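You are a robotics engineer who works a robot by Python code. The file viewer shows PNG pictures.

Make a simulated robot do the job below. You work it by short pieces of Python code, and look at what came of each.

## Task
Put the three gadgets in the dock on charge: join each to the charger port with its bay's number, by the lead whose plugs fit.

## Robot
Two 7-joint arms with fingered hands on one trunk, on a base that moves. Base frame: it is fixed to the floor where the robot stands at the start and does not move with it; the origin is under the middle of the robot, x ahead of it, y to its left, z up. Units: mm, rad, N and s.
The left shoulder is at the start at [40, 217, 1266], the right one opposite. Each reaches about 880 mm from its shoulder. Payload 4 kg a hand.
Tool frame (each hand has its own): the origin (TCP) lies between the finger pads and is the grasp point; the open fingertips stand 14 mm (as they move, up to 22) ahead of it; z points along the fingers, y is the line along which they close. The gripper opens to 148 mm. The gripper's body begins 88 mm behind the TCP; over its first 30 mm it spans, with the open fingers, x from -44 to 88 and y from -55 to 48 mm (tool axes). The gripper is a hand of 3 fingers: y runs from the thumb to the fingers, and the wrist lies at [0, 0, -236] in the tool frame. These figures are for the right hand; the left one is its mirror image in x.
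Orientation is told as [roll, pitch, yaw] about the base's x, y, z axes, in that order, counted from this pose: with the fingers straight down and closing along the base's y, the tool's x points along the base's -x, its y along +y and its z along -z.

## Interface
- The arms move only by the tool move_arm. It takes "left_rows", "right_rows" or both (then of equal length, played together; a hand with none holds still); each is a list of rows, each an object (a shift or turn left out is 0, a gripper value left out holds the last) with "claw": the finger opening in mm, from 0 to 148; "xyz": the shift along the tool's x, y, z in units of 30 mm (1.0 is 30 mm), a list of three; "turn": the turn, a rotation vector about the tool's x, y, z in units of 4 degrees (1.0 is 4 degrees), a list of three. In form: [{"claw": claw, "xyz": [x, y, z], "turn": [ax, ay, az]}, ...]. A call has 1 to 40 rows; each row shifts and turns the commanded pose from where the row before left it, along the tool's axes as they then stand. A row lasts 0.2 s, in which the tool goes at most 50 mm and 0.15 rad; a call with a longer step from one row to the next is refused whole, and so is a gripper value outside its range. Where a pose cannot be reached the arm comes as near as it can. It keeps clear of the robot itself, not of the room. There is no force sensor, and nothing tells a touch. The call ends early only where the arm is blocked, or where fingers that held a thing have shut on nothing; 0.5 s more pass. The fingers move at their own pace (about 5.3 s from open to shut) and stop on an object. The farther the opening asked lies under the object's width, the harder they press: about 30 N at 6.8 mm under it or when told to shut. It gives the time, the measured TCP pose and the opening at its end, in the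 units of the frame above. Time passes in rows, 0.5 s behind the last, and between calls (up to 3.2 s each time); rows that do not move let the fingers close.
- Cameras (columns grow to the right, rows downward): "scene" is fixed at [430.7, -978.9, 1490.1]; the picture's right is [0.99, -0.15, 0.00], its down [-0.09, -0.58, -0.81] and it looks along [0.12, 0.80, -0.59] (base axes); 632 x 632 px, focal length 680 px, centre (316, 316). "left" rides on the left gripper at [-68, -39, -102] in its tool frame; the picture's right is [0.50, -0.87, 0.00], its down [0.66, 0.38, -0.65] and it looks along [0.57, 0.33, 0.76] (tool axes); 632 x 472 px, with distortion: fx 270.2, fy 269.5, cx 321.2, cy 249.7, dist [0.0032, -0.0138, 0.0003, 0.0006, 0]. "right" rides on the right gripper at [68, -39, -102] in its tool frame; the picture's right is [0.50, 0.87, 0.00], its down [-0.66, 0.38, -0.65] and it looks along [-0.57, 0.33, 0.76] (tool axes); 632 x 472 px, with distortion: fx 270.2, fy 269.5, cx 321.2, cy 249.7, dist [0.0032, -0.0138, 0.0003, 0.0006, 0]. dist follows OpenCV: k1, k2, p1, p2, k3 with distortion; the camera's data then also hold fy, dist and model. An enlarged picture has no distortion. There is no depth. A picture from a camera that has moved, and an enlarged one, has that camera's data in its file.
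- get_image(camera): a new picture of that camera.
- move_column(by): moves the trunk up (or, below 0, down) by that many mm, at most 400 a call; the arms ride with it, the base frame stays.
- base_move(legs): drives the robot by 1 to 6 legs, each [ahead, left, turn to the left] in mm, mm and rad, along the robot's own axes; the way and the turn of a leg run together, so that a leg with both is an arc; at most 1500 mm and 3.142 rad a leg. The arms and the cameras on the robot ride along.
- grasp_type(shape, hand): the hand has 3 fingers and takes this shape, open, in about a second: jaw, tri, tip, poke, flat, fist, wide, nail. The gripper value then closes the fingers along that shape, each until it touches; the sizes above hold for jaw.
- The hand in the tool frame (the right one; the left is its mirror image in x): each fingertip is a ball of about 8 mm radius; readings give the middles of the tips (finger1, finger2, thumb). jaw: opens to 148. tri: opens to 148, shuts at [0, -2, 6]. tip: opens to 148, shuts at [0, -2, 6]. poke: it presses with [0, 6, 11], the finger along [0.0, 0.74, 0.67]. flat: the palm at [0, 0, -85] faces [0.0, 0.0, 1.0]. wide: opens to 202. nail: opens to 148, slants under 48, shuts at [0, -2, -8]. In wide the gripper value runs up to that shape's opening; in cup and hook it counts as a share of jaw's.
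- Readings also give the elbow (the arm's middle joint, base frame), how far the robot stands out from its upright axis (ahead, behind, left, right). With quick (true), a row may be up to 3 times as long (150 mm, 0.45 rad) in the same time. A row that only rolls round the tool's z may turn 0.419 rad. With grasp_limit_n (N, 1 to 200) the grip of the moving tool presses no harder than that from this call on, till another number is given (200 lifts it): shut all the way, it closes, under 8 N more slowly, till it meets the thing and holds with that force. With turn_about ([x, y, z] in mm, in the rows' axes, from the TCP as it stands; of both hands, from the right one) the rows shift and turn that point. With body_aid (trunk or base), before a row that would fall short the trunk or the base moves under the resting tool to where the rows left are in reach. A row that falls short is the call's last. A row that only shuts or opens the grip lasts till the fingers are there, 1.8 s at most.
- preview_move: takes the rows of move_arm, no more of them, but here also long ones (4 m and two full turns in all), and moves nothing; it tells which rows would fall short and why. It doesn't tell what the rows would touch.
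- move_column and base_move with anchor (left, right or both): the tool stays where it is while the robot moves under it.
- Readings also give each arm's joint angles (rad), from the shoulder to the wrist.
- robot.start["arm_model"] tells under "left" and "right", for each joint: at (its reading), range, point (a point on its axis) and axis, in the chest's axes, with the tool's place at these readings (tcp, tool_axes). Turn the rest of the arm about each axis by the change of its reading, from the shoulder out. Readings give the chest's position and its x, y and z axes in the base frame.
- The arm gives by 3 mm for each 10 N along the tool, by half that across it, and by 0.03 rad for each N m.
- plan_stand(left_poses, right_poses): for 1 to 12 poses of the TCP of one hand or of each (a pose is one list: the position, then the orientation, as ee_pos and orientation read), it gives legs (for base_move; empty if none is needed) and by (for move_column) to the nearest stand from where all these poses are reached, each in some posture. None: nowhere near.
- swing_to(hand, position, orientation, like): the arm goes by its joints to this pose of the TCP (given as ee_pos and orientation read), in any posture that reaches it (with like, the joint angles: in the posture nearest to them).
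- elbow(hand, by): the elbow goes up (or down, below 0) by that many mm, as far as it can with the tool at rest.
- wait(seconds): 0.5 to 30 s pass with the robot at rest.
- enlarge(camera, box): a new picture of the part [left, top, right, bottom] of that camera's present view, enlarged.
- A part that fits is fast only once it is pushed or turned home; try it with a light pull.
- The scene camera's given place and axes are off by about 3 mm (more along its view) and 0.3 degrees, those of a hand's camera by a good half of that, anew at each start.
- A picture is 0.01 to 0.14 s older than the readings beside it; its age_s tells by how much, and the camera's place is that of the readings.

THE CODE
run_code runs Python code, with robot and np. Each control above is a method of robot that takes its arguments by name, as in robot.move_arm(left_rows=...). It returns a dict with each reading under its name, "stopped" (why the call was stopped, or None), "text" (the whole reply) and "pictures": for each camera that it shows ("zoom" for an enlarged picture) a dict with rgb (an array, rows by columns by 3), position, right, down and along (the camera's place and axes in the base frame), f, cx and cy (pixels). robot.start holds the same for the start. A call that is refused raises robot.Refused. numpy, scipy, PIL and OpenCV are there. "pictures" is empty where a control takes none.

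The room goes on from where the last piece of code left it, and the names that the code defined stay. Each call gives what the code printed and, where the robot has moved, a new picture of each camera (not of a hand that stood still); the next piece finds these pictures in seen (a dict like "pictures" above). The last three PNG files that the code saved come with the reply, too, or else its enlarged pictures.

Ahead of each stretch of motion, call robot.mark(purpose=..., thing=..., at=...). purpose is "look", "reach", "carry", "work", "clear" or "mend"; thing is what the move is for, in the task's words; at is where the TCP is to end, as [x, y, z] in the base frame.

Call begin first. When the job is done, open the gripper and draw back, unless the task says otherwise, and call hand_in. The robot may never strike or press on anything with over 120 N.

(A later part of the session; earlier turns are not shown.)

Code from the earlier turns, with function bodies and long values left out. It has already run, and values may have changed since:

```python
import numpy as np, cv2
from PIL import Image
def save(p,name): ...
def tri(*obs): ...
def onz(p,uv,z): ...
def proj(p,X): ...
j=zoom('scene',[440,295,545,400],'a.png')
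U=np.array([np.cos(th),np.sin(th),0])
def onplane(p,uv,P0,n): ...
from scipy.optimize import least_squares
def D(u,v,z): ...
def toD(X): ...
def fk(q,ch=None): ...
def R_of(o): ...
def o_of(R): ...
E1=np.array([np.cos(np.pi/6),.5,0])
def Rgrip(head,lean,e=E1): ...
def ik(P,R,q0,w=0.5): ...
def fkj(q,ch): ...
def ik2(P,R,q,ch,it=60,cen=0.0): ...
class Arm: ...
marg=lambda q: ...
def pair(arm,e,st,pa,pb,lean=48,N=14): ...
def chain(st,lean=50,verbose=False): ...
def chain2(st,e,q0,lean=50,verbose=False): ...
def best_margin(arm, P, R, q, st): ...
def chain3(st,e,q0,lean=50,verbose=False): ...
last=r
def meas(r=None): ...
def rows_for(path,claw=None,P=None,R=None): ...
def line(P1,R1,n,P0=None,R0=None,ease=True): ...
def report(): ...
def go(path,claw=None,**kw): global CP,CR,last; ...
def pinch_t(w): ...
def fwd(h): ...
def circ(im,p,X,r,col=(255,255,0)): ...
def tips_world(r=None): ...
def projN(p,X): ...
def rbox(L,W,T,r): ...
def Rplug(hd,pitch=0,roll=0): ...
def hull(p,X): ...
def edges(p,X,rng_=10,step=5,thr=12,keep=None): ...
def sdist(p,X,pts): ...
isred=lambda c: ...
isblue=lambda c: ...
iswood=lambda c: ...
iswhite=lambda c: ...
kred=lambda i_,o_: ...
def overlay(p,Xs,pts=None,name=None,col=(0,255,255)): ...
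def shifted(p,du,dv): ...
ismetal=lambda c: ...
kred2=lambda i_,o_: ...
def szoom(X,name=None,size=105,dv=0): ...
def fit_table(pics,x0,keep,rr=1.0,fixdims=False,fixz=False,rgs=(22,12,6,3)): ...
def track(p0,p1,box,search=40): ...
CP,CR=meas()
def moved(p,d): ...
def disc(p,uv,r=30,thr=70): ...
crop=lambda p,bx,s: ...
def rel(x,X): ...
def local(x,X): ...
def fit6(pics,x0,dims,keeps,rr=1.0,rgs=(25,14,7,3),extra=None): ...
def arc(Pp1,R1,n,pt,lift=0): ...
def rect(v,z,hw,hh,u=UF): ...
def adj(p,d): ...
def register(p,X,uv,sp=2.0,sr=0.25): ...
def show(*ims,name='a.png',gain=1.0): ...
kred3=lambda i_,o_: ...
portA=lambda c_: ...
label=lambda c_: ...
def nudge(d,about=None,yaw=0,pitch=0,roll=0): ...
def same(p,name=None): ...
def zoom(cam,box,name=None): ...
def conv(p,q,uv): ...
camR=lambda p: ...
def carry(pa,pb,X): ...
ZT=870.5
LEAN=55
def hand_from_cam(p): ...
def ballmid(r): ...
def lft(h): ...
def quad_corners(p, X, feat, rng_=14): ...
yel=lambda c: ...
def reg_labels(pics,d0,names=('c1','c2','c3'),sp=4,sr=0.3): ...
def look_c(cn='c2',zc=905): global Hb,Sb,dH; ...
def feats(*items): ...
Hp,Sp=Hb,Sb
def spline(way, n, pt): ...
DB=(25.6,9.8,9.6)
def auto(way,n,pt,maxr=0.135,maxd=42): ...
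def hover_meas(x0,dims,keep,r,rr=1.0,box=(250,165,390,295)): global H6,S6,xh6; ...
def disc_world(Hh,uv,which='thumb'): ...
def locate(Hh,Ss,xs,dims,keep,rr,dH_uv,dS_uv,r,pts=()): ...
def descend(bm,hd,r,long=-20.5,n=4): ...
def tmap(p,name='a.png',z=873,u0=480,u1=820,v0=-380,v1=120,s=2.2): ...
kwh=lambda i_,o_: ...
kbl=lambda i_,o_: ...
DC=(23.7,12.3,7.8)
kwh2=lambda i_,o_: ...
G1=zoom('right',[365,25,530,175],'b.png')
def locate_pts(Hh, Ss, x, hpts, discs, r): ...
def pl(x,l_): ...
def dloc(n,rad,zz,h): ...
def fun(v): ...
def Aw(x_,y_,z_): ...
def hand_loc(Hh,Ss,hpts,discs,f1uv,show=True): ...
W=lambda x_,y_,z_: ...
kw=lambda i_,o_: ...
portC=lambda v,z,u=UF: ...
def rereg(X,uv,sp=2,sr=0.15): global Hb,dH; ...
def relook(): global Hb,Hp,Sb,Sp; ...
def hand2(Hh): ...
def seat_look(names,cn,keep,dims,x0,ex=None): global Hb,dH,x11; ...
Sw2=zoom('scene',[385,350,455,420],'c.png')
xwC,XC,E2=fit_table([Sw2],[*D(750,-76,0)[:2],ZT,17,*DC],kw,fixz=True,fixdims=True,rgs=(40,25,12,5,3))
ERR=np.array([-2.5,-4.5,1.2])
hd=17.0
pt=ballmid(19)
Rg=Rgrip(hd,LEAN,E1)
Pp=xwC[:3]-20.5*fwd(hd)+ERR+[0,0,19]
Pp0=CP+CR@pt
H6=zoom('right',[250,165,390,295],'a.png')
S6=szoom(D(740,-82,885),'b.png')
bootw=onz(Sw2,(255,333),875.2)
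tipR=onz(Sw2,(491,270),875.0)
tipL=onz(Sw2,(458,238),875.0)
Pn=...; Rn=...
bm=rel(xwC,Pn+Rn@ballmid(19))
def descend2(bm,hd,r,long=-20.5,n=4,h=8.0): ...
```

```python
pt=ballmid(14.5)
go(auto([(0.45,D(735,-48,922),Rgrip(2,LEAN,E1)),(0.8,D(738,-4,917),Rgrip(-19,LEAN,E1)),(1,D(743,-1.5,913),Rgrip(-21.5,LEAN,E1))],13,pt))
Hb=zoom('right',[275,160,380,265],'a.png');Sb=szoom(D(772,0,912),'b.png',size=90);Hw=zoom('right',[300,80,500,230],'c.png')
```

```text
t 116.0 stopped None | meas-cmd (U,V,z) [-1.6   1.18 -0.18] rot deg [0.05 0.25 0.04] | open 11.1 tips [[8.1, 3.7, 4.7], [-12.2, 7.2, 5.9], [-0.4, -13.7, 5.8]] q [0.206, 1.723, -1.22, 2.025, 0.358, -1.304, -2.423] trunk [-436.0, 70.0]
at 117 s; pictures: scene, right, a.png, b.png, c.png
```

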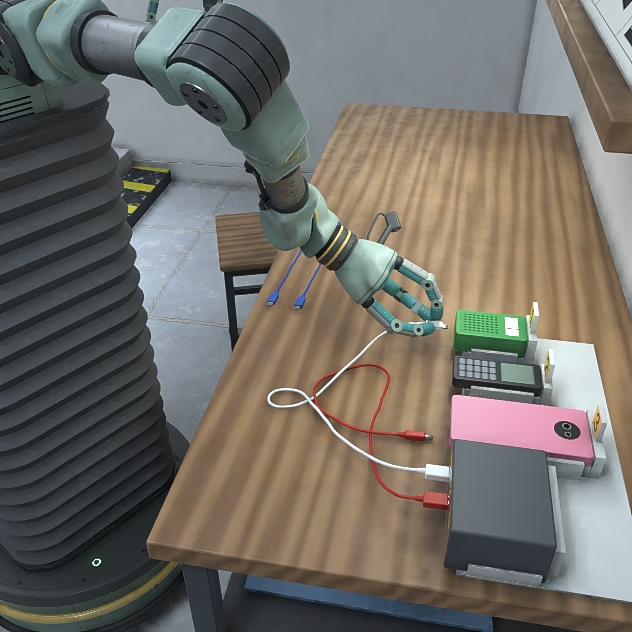

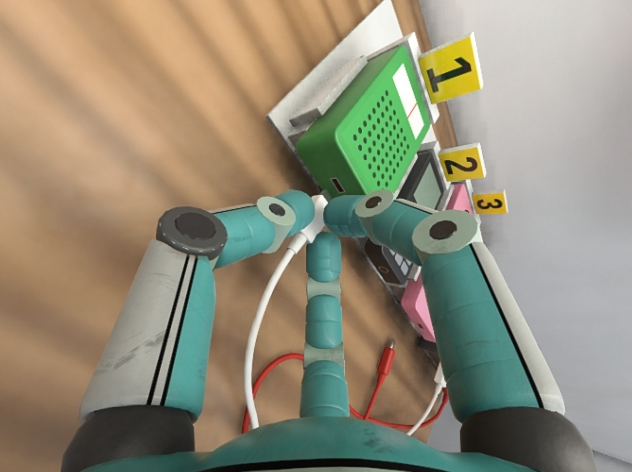

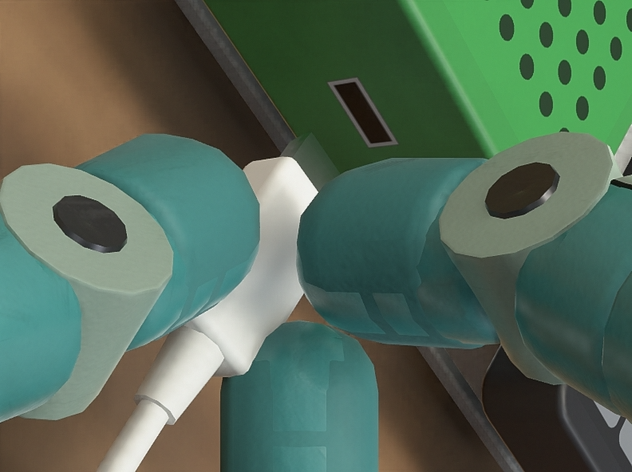

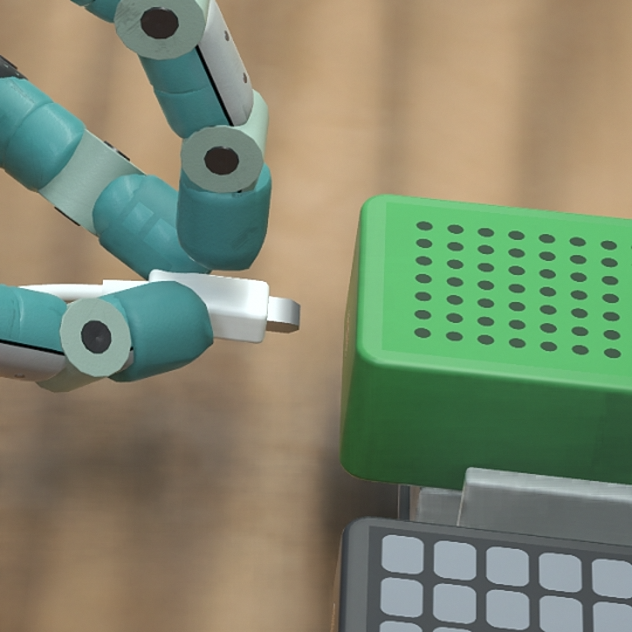

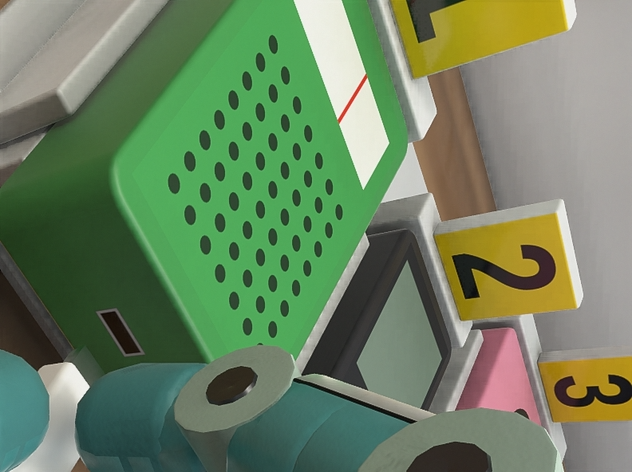

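```python
def blobs(p,cond,amin=15,amax=900):
    m_=cond(p['rgb'].astype(int)).astype(np.uint8);n,lab,st_,cen=cv2.connectedComponentsWithStats(m_)
    return cen[(st_[:,4]>amin)&(st_[:,4]<amax)]+0.5
dark=lambda c:(c[...,1]<125)
cs=[onz(j,q,924) for q in[(153,115),(338,134),(151,207),(342,228)]]
grid=np.array([cs[0]*(1-a_)*(1-b_)+cs[1]*a_*(1-b_)+cs[2]*(1-a_)*b_+cs[3]*a_*b_ for a_ in np.linspace(0,1,8) for b_ in np.linspace(0,1,7)])
def match(p,X,B,tol):
    uv=projN(p,X);dd=np.linalg.norm(uv[:,None]-B[None],axis=2);k_=dd.argmin(1);ok=dd.min(1)<tol;return X[ok],B[k_[ok]]
Xg,uvj=match(j,grid,blobs(j,dark),4);DOT=np.array([onz(j,q,924) for q in uvj]);print(len(DOT),toD(DOT[0]),toD(DOT[6]),toD(DOT[-7]))
def regq(p,X,uv,sp=6,sr=0.5):
    X=np.array(X);uv=np.array(uv,float)
    s=least_squares(lambda d:np.r_[(projN(adj(p,d),X)-uv).ravel(),d[:3]/sp,d[3:]/sr],np.zeros(6),loss='soft_l1')
    return s.x,np.sqrt(np.mean(s.fun[:-6]**2))
def reg_dots(p,init):
    d_,_=regq(p,*init,6,0.2);Xm,uv=match(adj(p,d_),DOT,blobs(p,dark),5);d_,rms=regq(p,Xm,uv,6,0.1);print('dots',len(Xm),round(rms,2),toD(d_[:3]),d_[3:]);return d_
dG=reg_dots(G1,(cs,[(272,111),(416,137),(290,344),(425,339)]))
dH=reg_dots(Hw,([cs[0],cs[1],cs[3]],[(174,183),(274,44),(339,212)]))
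G1r=adj(G1,dG);Hb=adj(Hb,dH)
GP=[tri((G1r,u1),(Hb,u2)) for u1,u2 in zip([(142,235),(164,223),(170,289),(149,300)],[(327,82),(358,78),(398,145),(368,147)])]
for X,e_ in GP: print(toD(X),e_)
GPX=[X for X,_ in GP];GC=toD(np.mean(GPX,0));print('port centre',GC)
F=feats(('rear-left',(293,158),(269,296)),('tip-left',(311,134),(301,305)),('boot',(156,410),(104,292)))
```

```text
56 [792.1   17.52 924.  ] [791.94 -18.58 924.  ] [834.39  17.63 924.  ]
dots 56 0.19 [ 0.94 -0.64 -2.33] [ 0.07 -0.06  0.39]
dots 55 0.22 [ 0.3   0.43 -0.37] [0.17 0.   0.4 ]
[778.86   4.95 906.29] [0.01, 0.01]
[778.71   4.89 911.49] [0.03, 0.03]
[778.45  -5.72 911.57] [0.01, 0.01]
[778.85  -5.82 906.27] [0.04, 0.04]
port centre [778.72  -0.42 908.91]
rear-left [763.18   5.85 911.27] [0.37, 0.37]
tip-left [769.17   4.96 910.11] [0.26, 0.26]
boot [729.71   1.51 910.58] [0.37, 0.37]
at 117 s; pictures: none, as the robot has not moved
```

```python
robot.mark(purpose='work',thing='white lead, small plug into the radio in bay 1',at=(CP+D(16,-1.7,-0.7)).tolist())
go(line(*nudge((7.3,-1.7,-0.7),D(769.2,1.2,909.6),pitch=1.3,roll=-1.5),3))
def relook2():
    global Hb,Sb,Hp,Sp
    Hp,Sp=Hb,Sb;Hb=adj(same(Hp,'a.png'),dH);Sb=same(Sp,'b.png')
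def dots_again():
    global dH,Hw
    Hw=same(Hw);B=blobs(Hw,dark);best=None
    uv=projN(adj(Hw,dH),DOT)
    for du in range(-14,15,2):
        for dv in range(-14,15,2):
            sc=np.minimum(np.linalg.norm((uv+[du,dv])[:,None]-B[None],axis=2).min(1),5).sum()
            if best is None or sc<best[0]: best=(sc,du,dv)
    Xm,uv=match(shifted(adj(Hw,dH),*best[1:]),DOT,B,5);dH,rms=regq(Hw,Xm,uv,6,0.1);print('dots',len(Xm),round(rms,2),toD(dH[:3]),dH[3:])
dots_again();relook2();print(track(Hp,Hb,(135,320,255,425)));tr=track(Sp,Sb,(235,275,305,348),60);print(tr)
tb=track(Sp,Sb,(60,270,140,300),60);print(tb)
F=feats(('rear-left',(293,158),(269+tr[0],296+tr[1])),('tip-left',(311,134),(301+tr[0],305+tr[1])),('boot',(156,410),(104+tb[0],292+tb[1])))
```

```text
t 117.7 stopped None | meas-cmd (U,V,z) [-1.24  2.02  0.57] rot deg [ 0.06 -0.11  0.23] | open 11.2 tips [[8.1, 3.7, 4.7], [-12.2, 7.2, 5.9], [-0.4, -13.7, 5.8]] q [0.204, 1.703, -1.21, 2.002, 0.365, -1.333, -2.443] trunk [-436.0, 70.0]
dots 53 0.22 [ 0.79  0.51 -0.56] [ 0.15 -0.01  0.3 ]
[-0.05 -0.04  0.99]
[35.    6.84  0.98]
[30.01  9.88  0.93]
rear-left [770.28   4.81 911.35] [0.48, 0.48]
tip-left [776.29   3.84 910.29] [0.09, 0.09]
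boot [736.38   0.42 909.97] [0.17, 0.17]
at 118 s; pictures: scene, right, a.png, b.png
```

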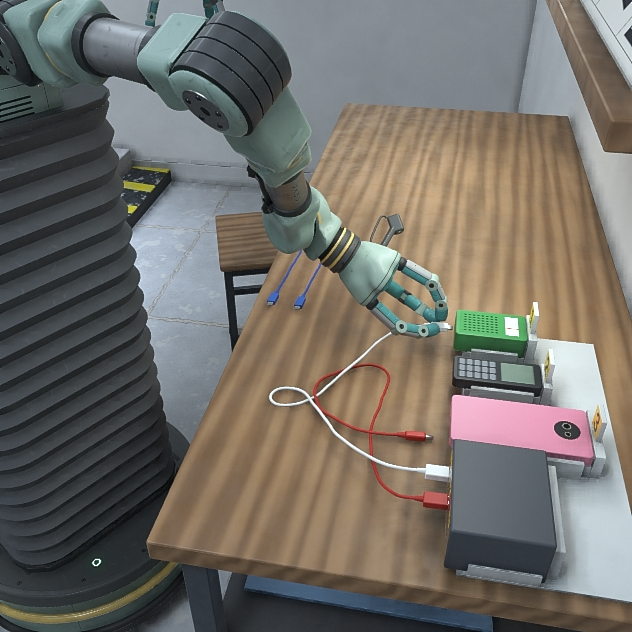

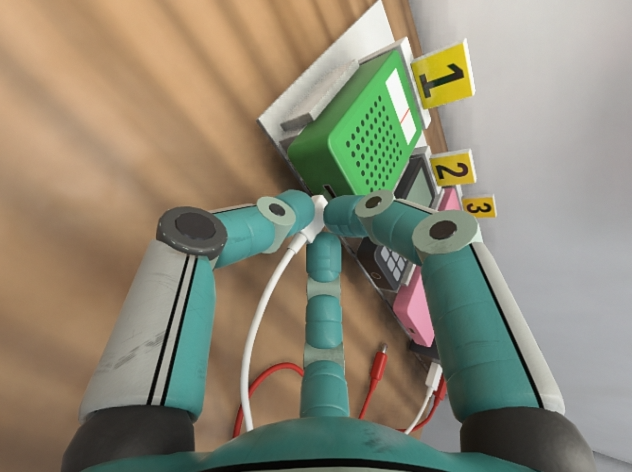

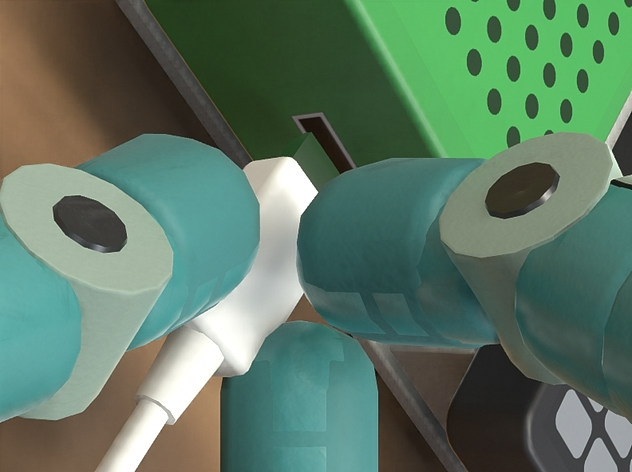

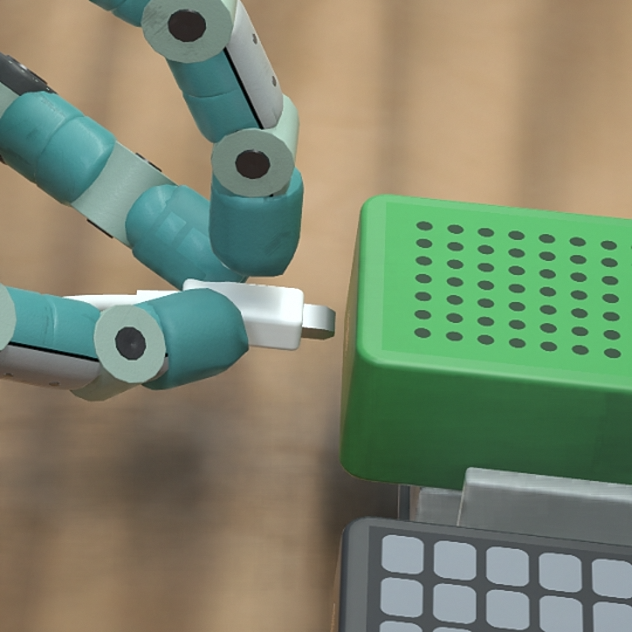

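```python
S_ref=Sp
def tip_now():
    dots_again();relook2();th=track(Hp,Hb,(245,150,320,250),15);tr=track(S_ref,Sb,(235,275,288,348),90)
    F=feats(('rear-left',(293+th[0],158+th[1]),(269+tr[0],296+tr[1])),('tip-left',(311+th[0],134+th[1]),(301+tr[0],305+tr[1])));print(th,tr)
    return np.r_[F[1][0],(F[0][1:]-[4.3,1.45]+F[1][1:]-[3.7,.5])/2]
go([(CP+D(1.0,-0.6,-0.9),CR)])
t_=tip_now();dV,dz=GC[1:]-t_[1:];print(t_,dV,dz)
if abs(dV)<0.6 and abs(dz)<0.6:
    go([(CP+D(k_,dV,dz),CR) for k_ in(1.2,2.6,4)]);relook2()
```

```text
t 118.6 stopped None | meas-cmd (U,V,z) [-0.81  2.16  0.07] rot deg [ 0.06 -0.11  0.23] | open 11.2 tips [[8.1, 3.7, 4.7], [-12.2, 7.2, 5.9], [-0.4, -13.7, 5.8]] q [0.204, 1.702, -1.211, 1.995, 0.361, -1.328, -2.443] trunk [-436.0, 70.0]
dots 54 0.23 [ 0.54  0.36 -1.26] [ 0.1  -0.03  0.34]
rear-left [771.83   3.69 910.42] [0.42, 0.42]
tip-left [777.84   2.72 909.36] [0.15, 0.15]
[-0.8   1.05  0.98] [42.38 14.56  0.97]
[777.84  -0.79 908.91] 0.3710165783353736 -0.006773730105123832
t 119.8 stopped None | meas-cmd (U,V,z) [-2.06  1.47  0.38] rot deg [0.01 0.17 0.28] | open 11.2 tips [[8.1, 3.7, 4.7], [-13.4, 6.2, 5.5], [-0.4, -13.7, 5.8]] q [0.206, 1.698, -1.206, 1.983, 0.363, -1.316, -2.457] trunk [-436.0, 70.0]
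at 120 s; pictures: scene, right, a.png, b.png
```

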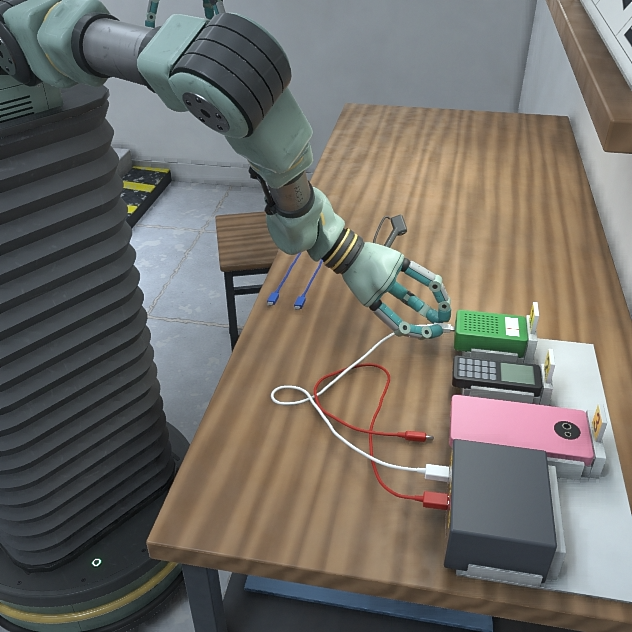

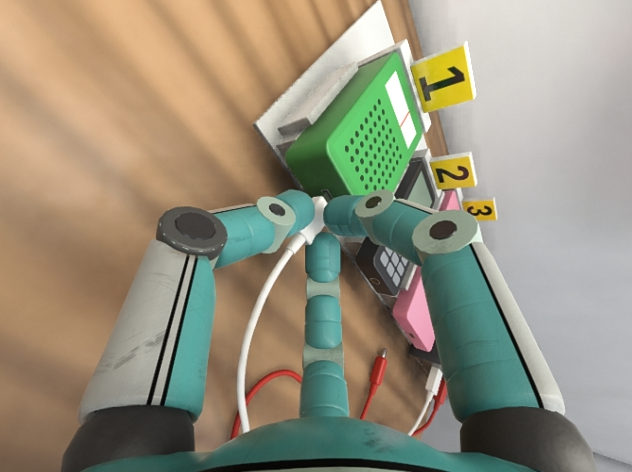

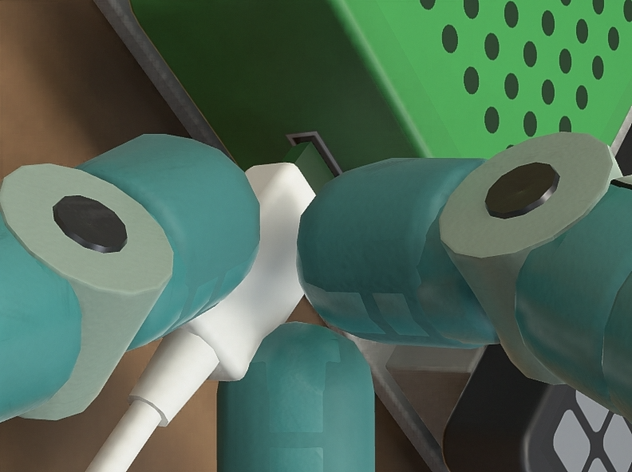

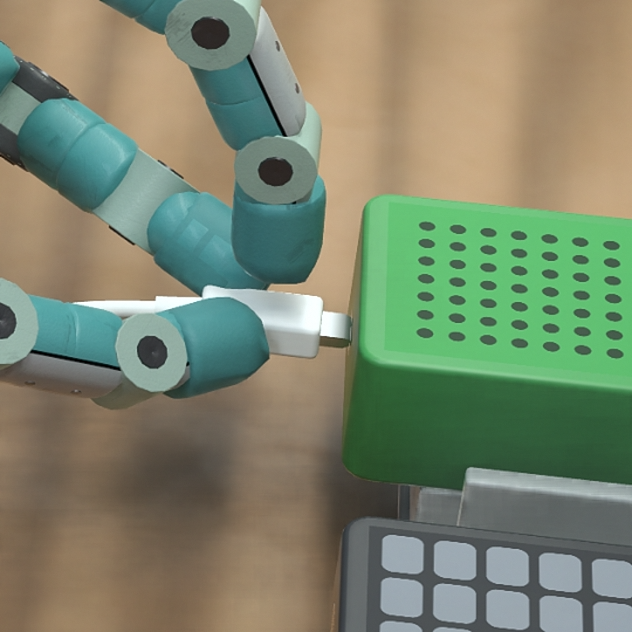

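```python
def mouth(Xs,box=(305,175,350,209),gain=2.0):
    zz=zoom('right',box);Image.fromarray(np.clip(zz['rgb'].astype(float)*gain,0,255).astype(np.uint8)).save('a.png');save(szoom(Xs,size=36),'b.png')
mouth(D(775,0,909))
tg=track(Sp,Sb,(405,215,560,350),10);print(tg)
DOT=DOT+0.52*U;GC=GC+[0.52,0,0];dots_again();Hb=adj(same(Hb),dH)
F=feats(('rear-left',(297,165),(323,311)),('boot',(149,411),(156,308)))
print(toD(onplane(Hb,(286,137),D(GC[0],0,0),U)),toD(onplane(Hb,(317,131),D(GC[0],0,0),U)))
P,R=hand2(Hb);print('tips',[toD(P+R@np.array(t)) for t in last['right_fingertips']])
```

```text
[2.47 0.1  0.98]
dots 53 0.36 [ 0.73 -0.82 -0.01] [0.12 0.   0.47]
rear-left [774.22   4.08 910.41] [0.52, 0.52]
boot [740.56   0.98 908.46] [0.18, 0.18]
[779.24   4.88 906.44] [779.24   5.22 911.62]
tips [array([762.36,   2.61, 927.11]), array([752.92, -10.29, 912.49]), array([754.72,  13.41, 912.92])]
at 120 s; pictures: a.png, b.png
```

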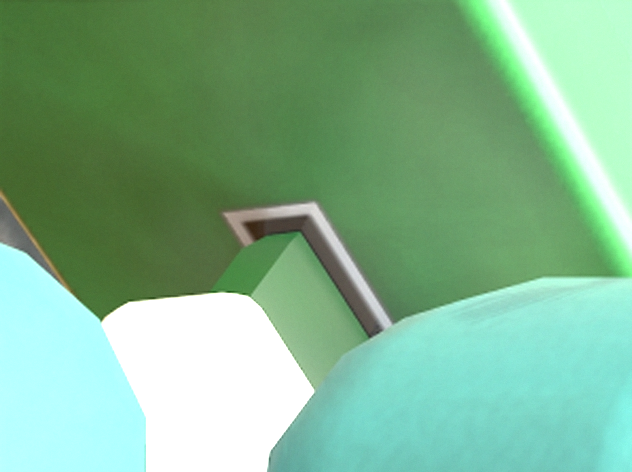

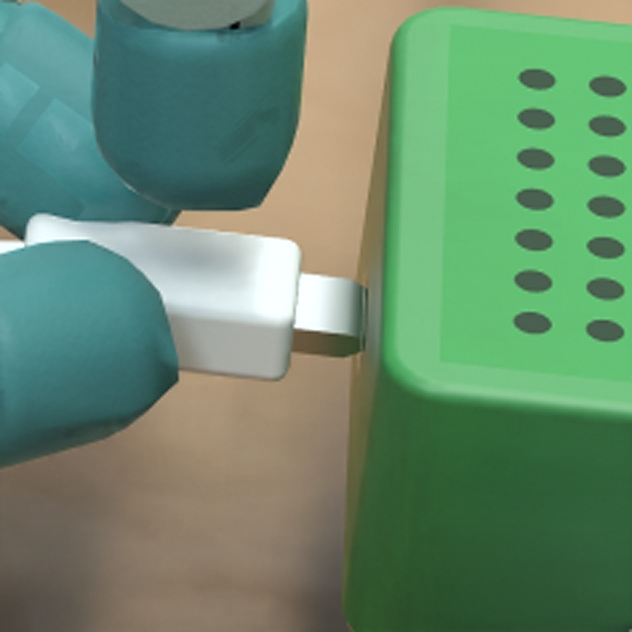

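```python
go([(CP+D(0.6,-0.7,-0.2),CR),(CP+D(1.8,-0.9,-0.4),CR),(CP+D(3.2,-0.9,-0.5),CR),(CP+D(4.5,-0.9,-0.6),CR)],grasp_limit_n=7.5)
dots_again();relook2();th=track(Hp,Hb,(128,370,200,430),20);tb=track(Sp,Sb,(275,290,324,362),40);print(th,tb)
P,R=hand2(Hb);print('tips',[toD(P+R@np.array(t)) for t in last['right_fingertips']]);szoom(D(765,0,909),'c.png',size=50);
```

```text
t 121.6 stopped None | meas-cmd (U,V,z) [-4.76  2.35 -0.42] rot deg [0.04 0.2  0.27] | open 12.5 tips [[2.8, 2.3, 1.4], [-11.3, 7.1, 5.4], [0.0, -13.0, 5.4]] q [0.204, 1.698, -1.203, 1.967, 0.358, -1.295, -2.466] trunk [-436.0, 70.0]
dots 55 0.59 [ 1.59  0.39 -1.03] [ 0.19 -0.01  0.34]
[ 9.06 13.98  0.98] [7.57 1.04 0.79]
tips [array([759.15,   0.47, 923.94]), array([756.6 , -10.87, 913.8 ]), array([757.25,  12.17, 913.11])]
at 122 s; pictures: scene, a.png, b.png, c.png
```

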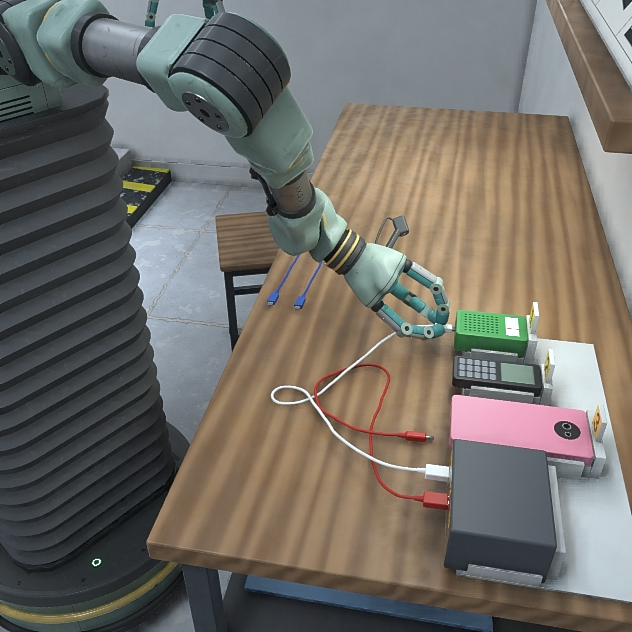

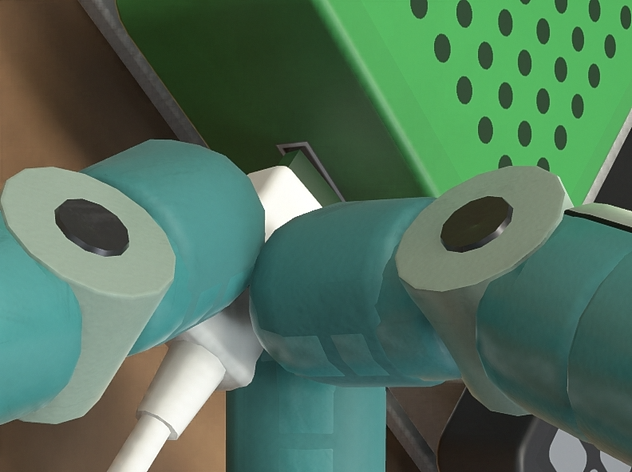

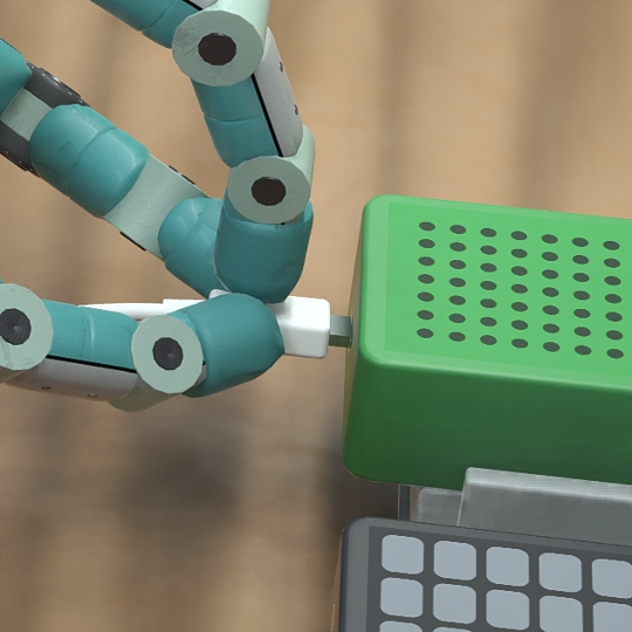

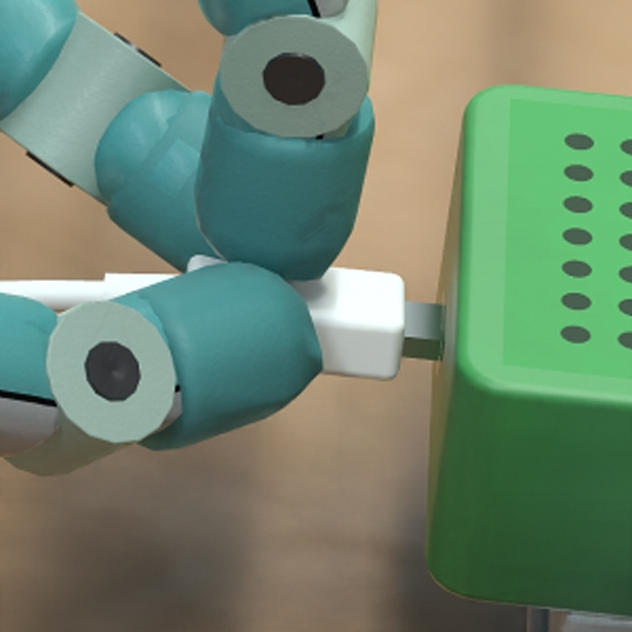

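```python
F=feats(('boot',(158,425),(164,311)),('rear-left',(291,169),(331,316)))
go(line(*nudge((0.3,0,0),D(775,GC[1],GC[2]),roll=10),3))
dots_again();relook2()
P,R=hand2(Hb);print('tips',[toD(P+R@np.array(t)) for t in last['right_fingertips']]);szoom(D(765,0,909),'c.png',size=50);
```

```text
boot [742.11  -0.87 909.27] [0.25, 0.25]
rear-left [775.81   3.58 909.67] [0.41, 0.41]
t 122.9 stopped None | meas-cmd (U,V,z) [-3.48  1.74  0.65] rot deg [0.18 0.17 0.18] | open 11.6 tips [[2.8, 2.3, 1.4], [-11.3, 7.1, 5.4], [0.8, -13.3, 6.2]] q [0.197, 1.731, -1.271, 1.951, 0.168, -1.169, -2.225] trunk [-436.0, 70.0]
dots 55 0.19 [0.85 0.15 0.  ] [ 0.06 -0.02  0.38]
tips [array([759.67,  -2.18, 923.01]), array([757.09, -11.55, 911.03]), array([758.77,  11.87, 914.51])]
at 123 s; pictures: scene, right, a.png, b.png, c.png
```

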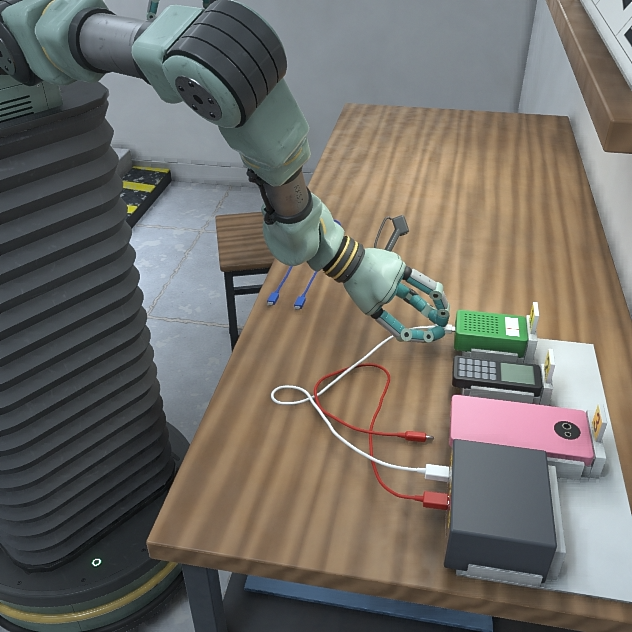

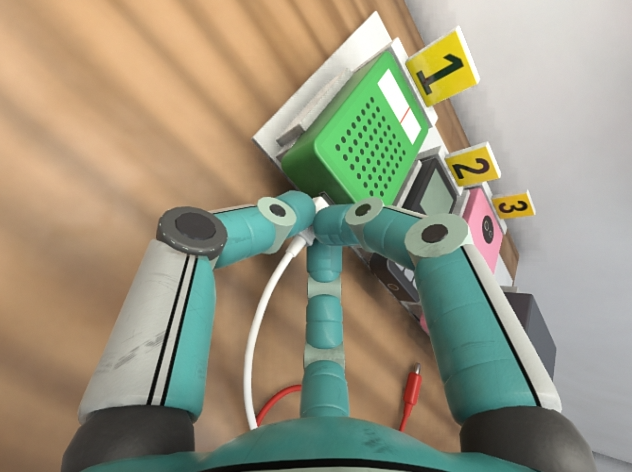

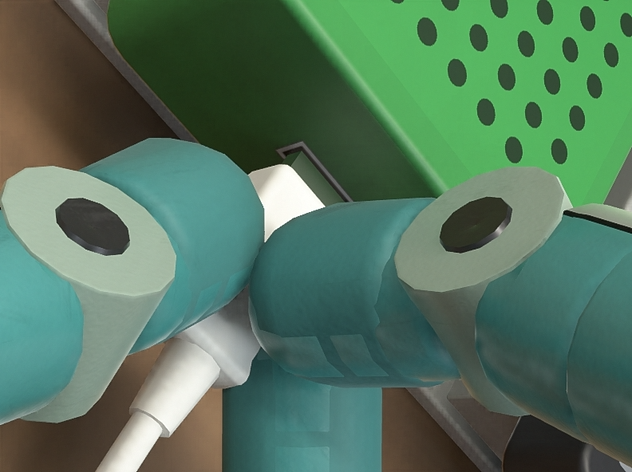

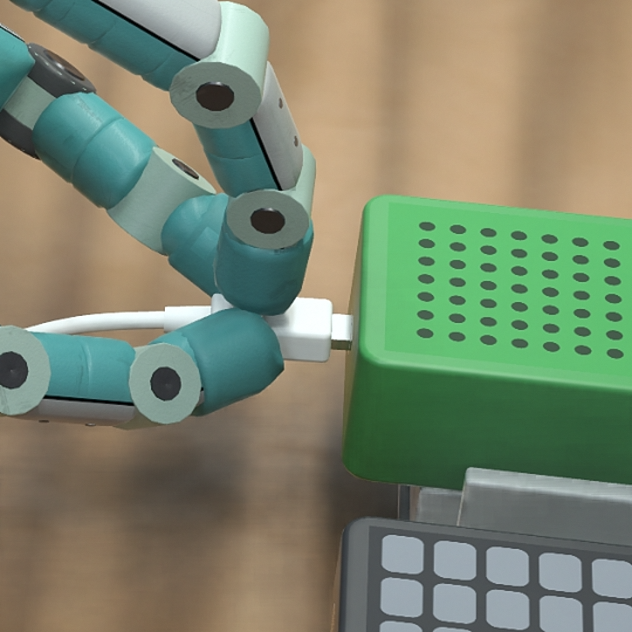

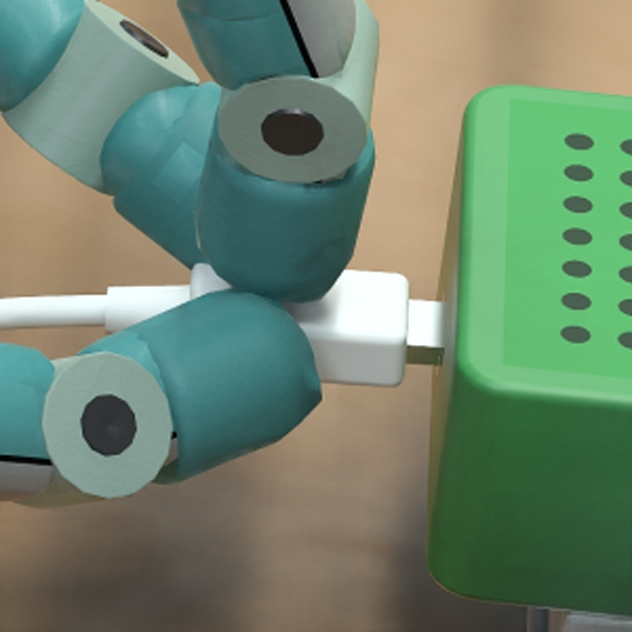

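```python
F=feats(('boot',(151,423),(165,319)))
go([(CP+D(k_,0,0.5),CR) for k_ in(1.6,3.2,4.7,6)])
dots_again();relook2()
P,R=hand2(Hb);print('tips',[toD(P+R@np.array(t)) for t in last['right_fingertips']]);szoom(D(765,0,909),'c.png',size=50);
```

```text
boot [742.61  -0.63 907.17] [0.14, 0.14]
t 123.9 stopped None | meas-cmd (U,V,z) [-4.96  1.82 -0.65] rot deg [0.26 0.37 0.01] | open 11.7 tips [[2.8, 2.3, 1.4], [-11.6, 6.5, 5.8], [0.8, -13.3, 6.2]] q [0.199, 1.731, -1.264, 1.936, 0.169, -1.148, -2.239] trunk [-436.0, 70.0]
dots 54 0.65 [-0.18 -0.5  -1.19] [ 0.11 -0.    0.35]
tips [array([764.37,  -2.17, 923.31]), array([761.79, -11.02, 910.69]), array([763.5 ,  11.9 , 914.86])]
at 124 s; pictures: scene, right, a.png, b.png, c.png
```

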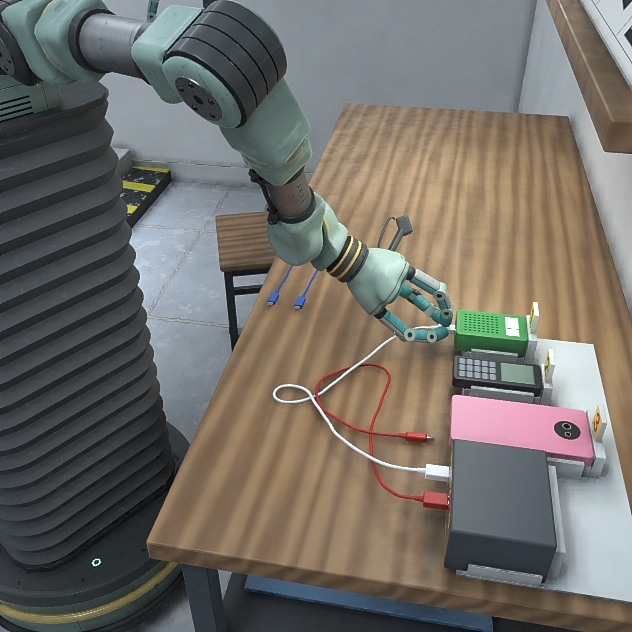

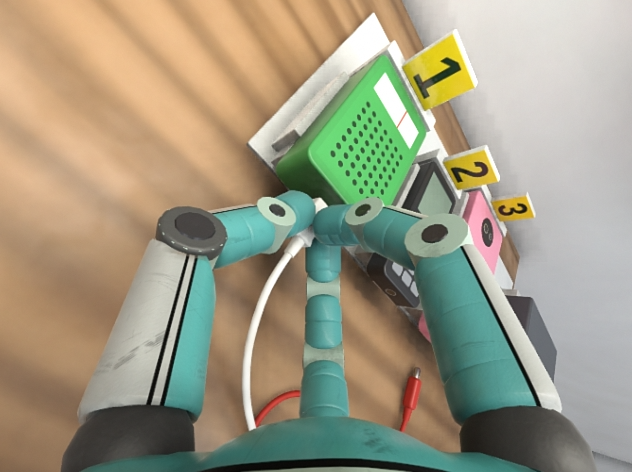

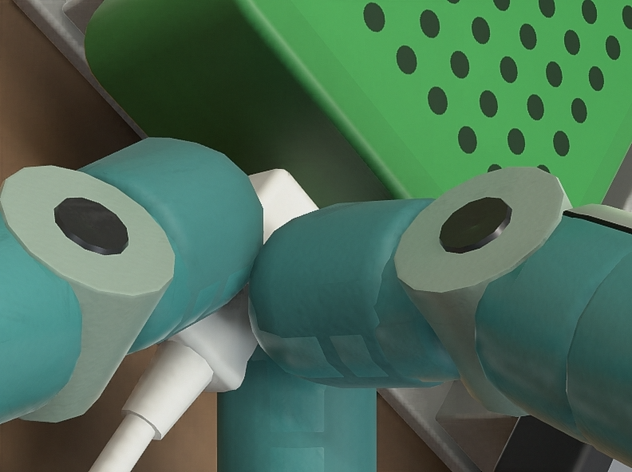

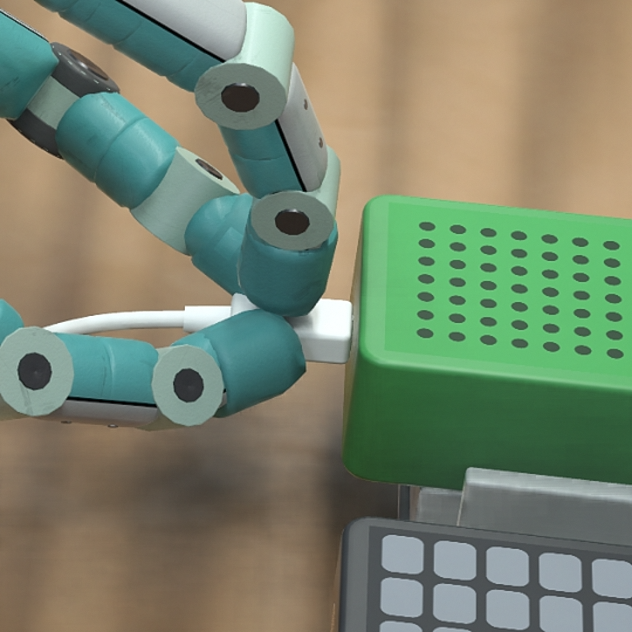

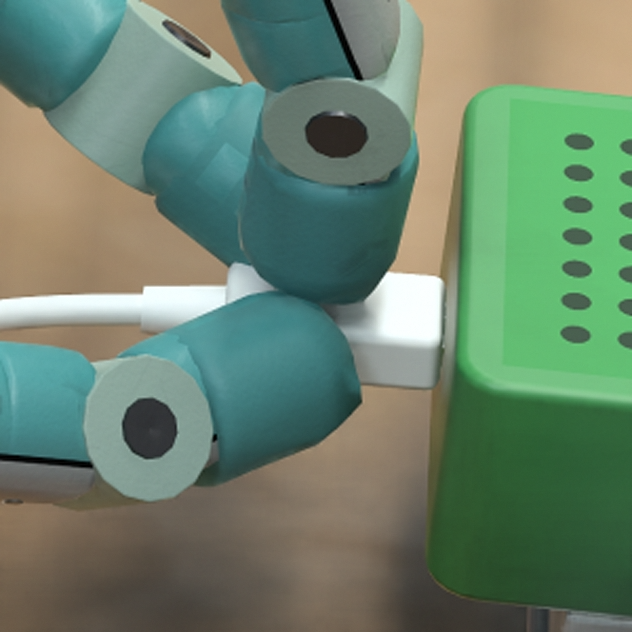

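```python
go([(CP+D(k_,0,0.2),CR) for k_ in(1.5,1.5,-1.5,-4,-5.8)])
relook2();print('plug',track(Sp,Sb,(322,295,352,368),15),'boot',track(Sp,Sb,(160,298,215,335),15),'radio',track(Sp,Sb,(405,215,560,350),15),'finger',track(Sp,Sb,(150,345,225,428),25));szoom(D(765,0,909),'c.png',size=50)
Sx=zoom('scene',[380,400,450,470])
xn,Xn,E=fit_table([Sx],[*D(749,-184,0)[:2],ZT,-22,*DB],kred2,rr=2.3,fixdims=True,fixz=True,rgs=(30,15,8,3));print(toD(xn[:3]));overlay(Sx,[Xn],E[0],'a.png');
```

```text
t 125.5 stopped None | meas-cmd (U,V,z) [-1.38  2.43  1.35] rot deg [ 0.17  0.01 -0.01] | open 10.6 tips [[5.5, 2.8, 1.5], [-11.8, 7.0, 6.5], [0.8, -13.3, 6.2]] q [0.197, 1.735, -1.267, 1.951, 0.171, -1.173, -2.225] trunk [-436.0, 70.0]
plug [ 0.38 -0.23  0.99] boot [ 0.49 -1.53  0.96] radio [-0.01 -0.02  1.  ] finger [-6.63 -4.37  0.98]
[ 651.85 -420.44  870.5   -17.2    25.6     9.8     9.6 ] [72] [0.37]
[ 753.22 -185.31  870.5 ]
at 125 s; pictures: scene, b.png, c.png, a.png
```

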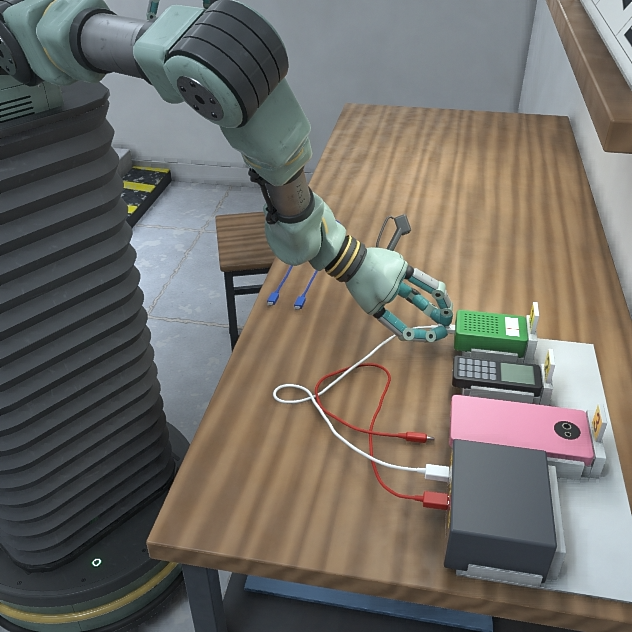

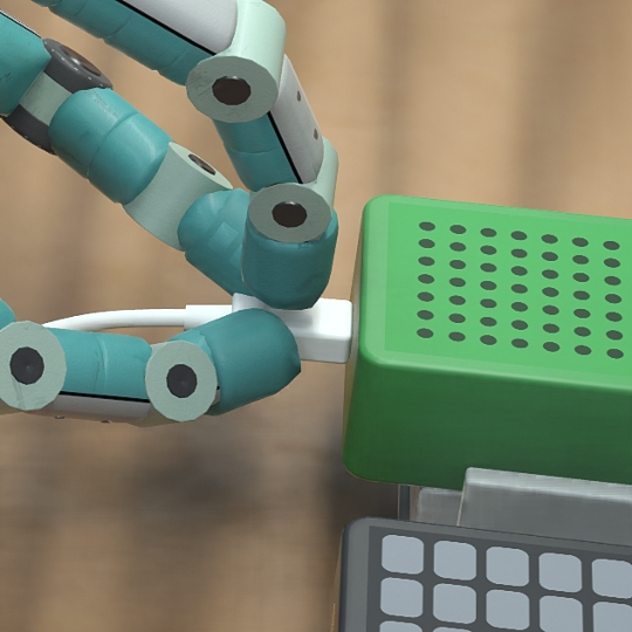

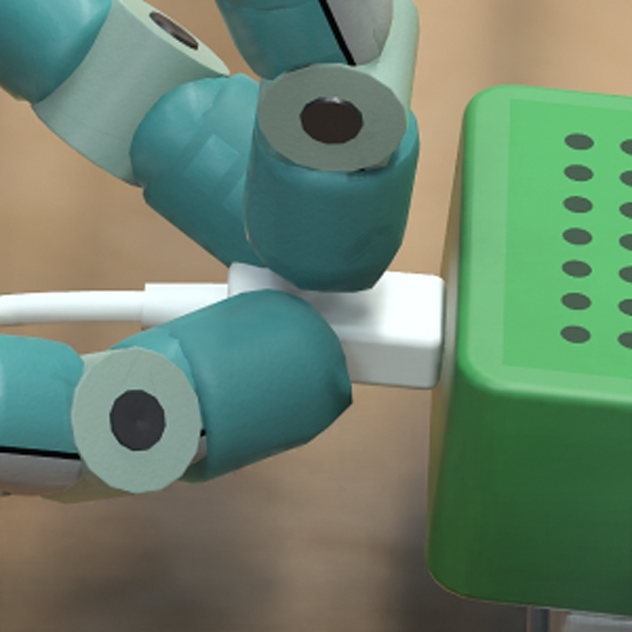

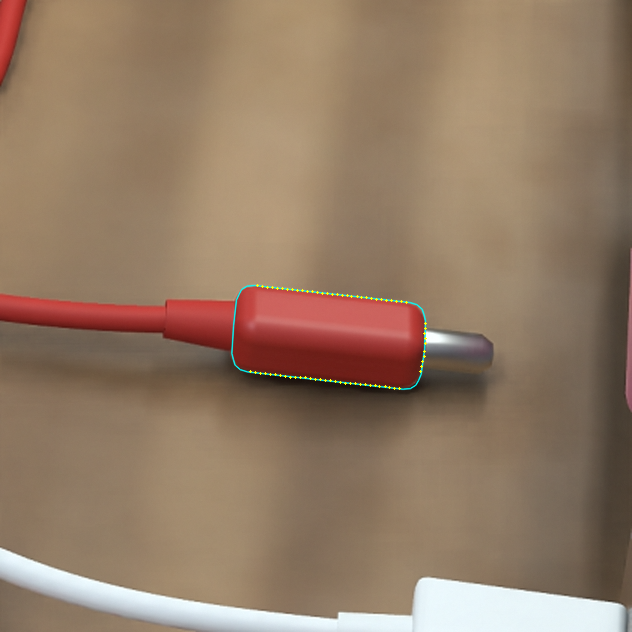

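```python
import inspect
print(CP,toD(CP),CR)
```

```text
[ 716.02 -252.64  919.55] [759.26  -5.77 919.55] [[ 0.59 -0.08  0.8 ]
 [ 0.18 -0.96 -0.23]
 [ 0.78  0.28 -0.55]]
at 125 s; pictures: none, as the robot has not moved
```

```python
Hr0=zoom('right',[275,160,380,265]);save(Hr0,'a.png');Sr0=szoom(D(765,-0.4,909),'b.png',90);sc=robot.get_image(camera='scene')['pictures']['scene'];save(sc,'c.png')
```

```text
at 125 s; pictures: a.png, b.png, c.png
```

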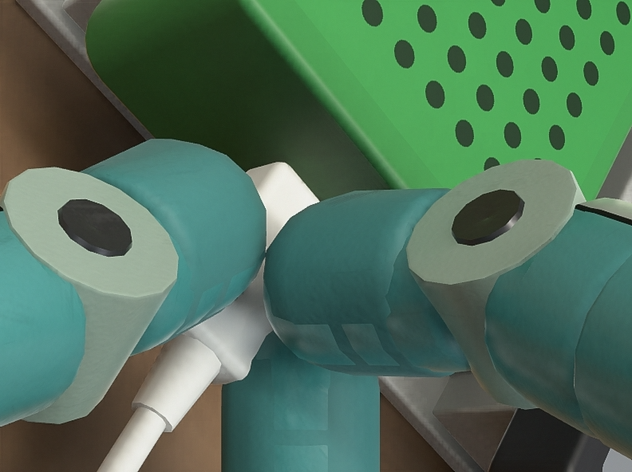

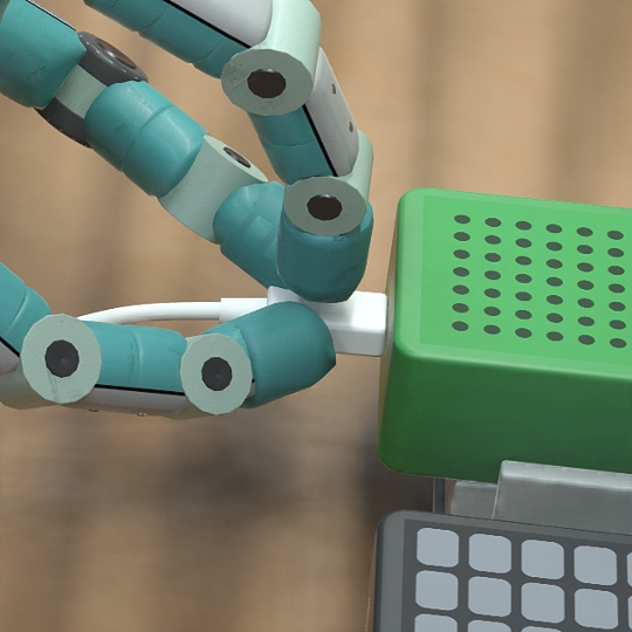

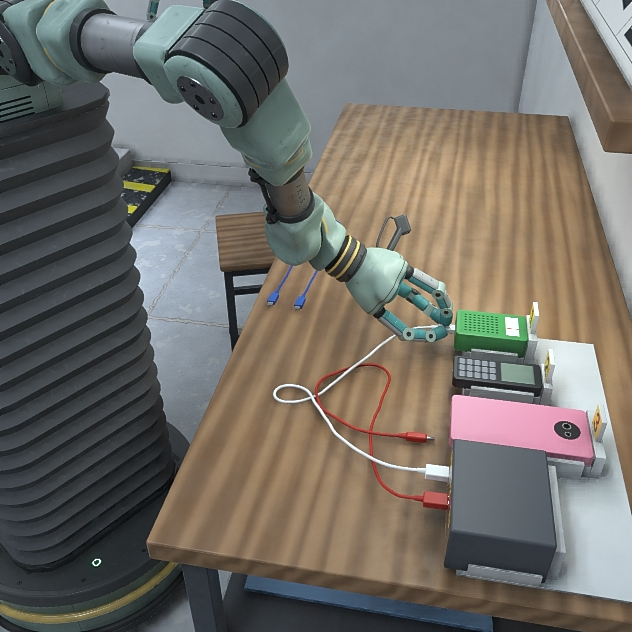

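```python
robot.mark(purpose='clear',thing='white lead, small plug in the bay 1 gadget',at=(CP+D(-16,0,19)).tolist())
go([(CP+D(-0.8,0,0),CR),(CP+D(-1,0,0),CR),(CP+D(-1.5,0,0.5),CR),(CP+D(-4,0,3),CR),(CP+D(-10,0,10),CR),(CP+D(-16,0,19),CR)],claw=21)
Hr1=same(Hr0,'a.png');Sr1=same(Sr0,'b.png');print(track(Sr0,Sr1,[440,200,620,350],10))
Sx=szoom(np.array(xn[:3])-12*fwd(xn[3])+[0,0,10],'c.png')
```

```text
t 127.8 stopped None | meas-cmd (U,V,z) [-2.15  0.14  1.05] rot deg [ 0.17  0.01 -0.01] | open 20.6 tips [[15.6, 8.9, 5.9], [-16.2, 9.6, 6.3], [0.5, -18.1, 5.9]] q [0.197, 1.789, -1.278, 2.044, 0.192, -1.223, -2.197] trunk [-436.0, 70.0]
[-0.01  0.    1.  ]
at 128 s; pictures: scene, right, a.png, b.png, c.png
```

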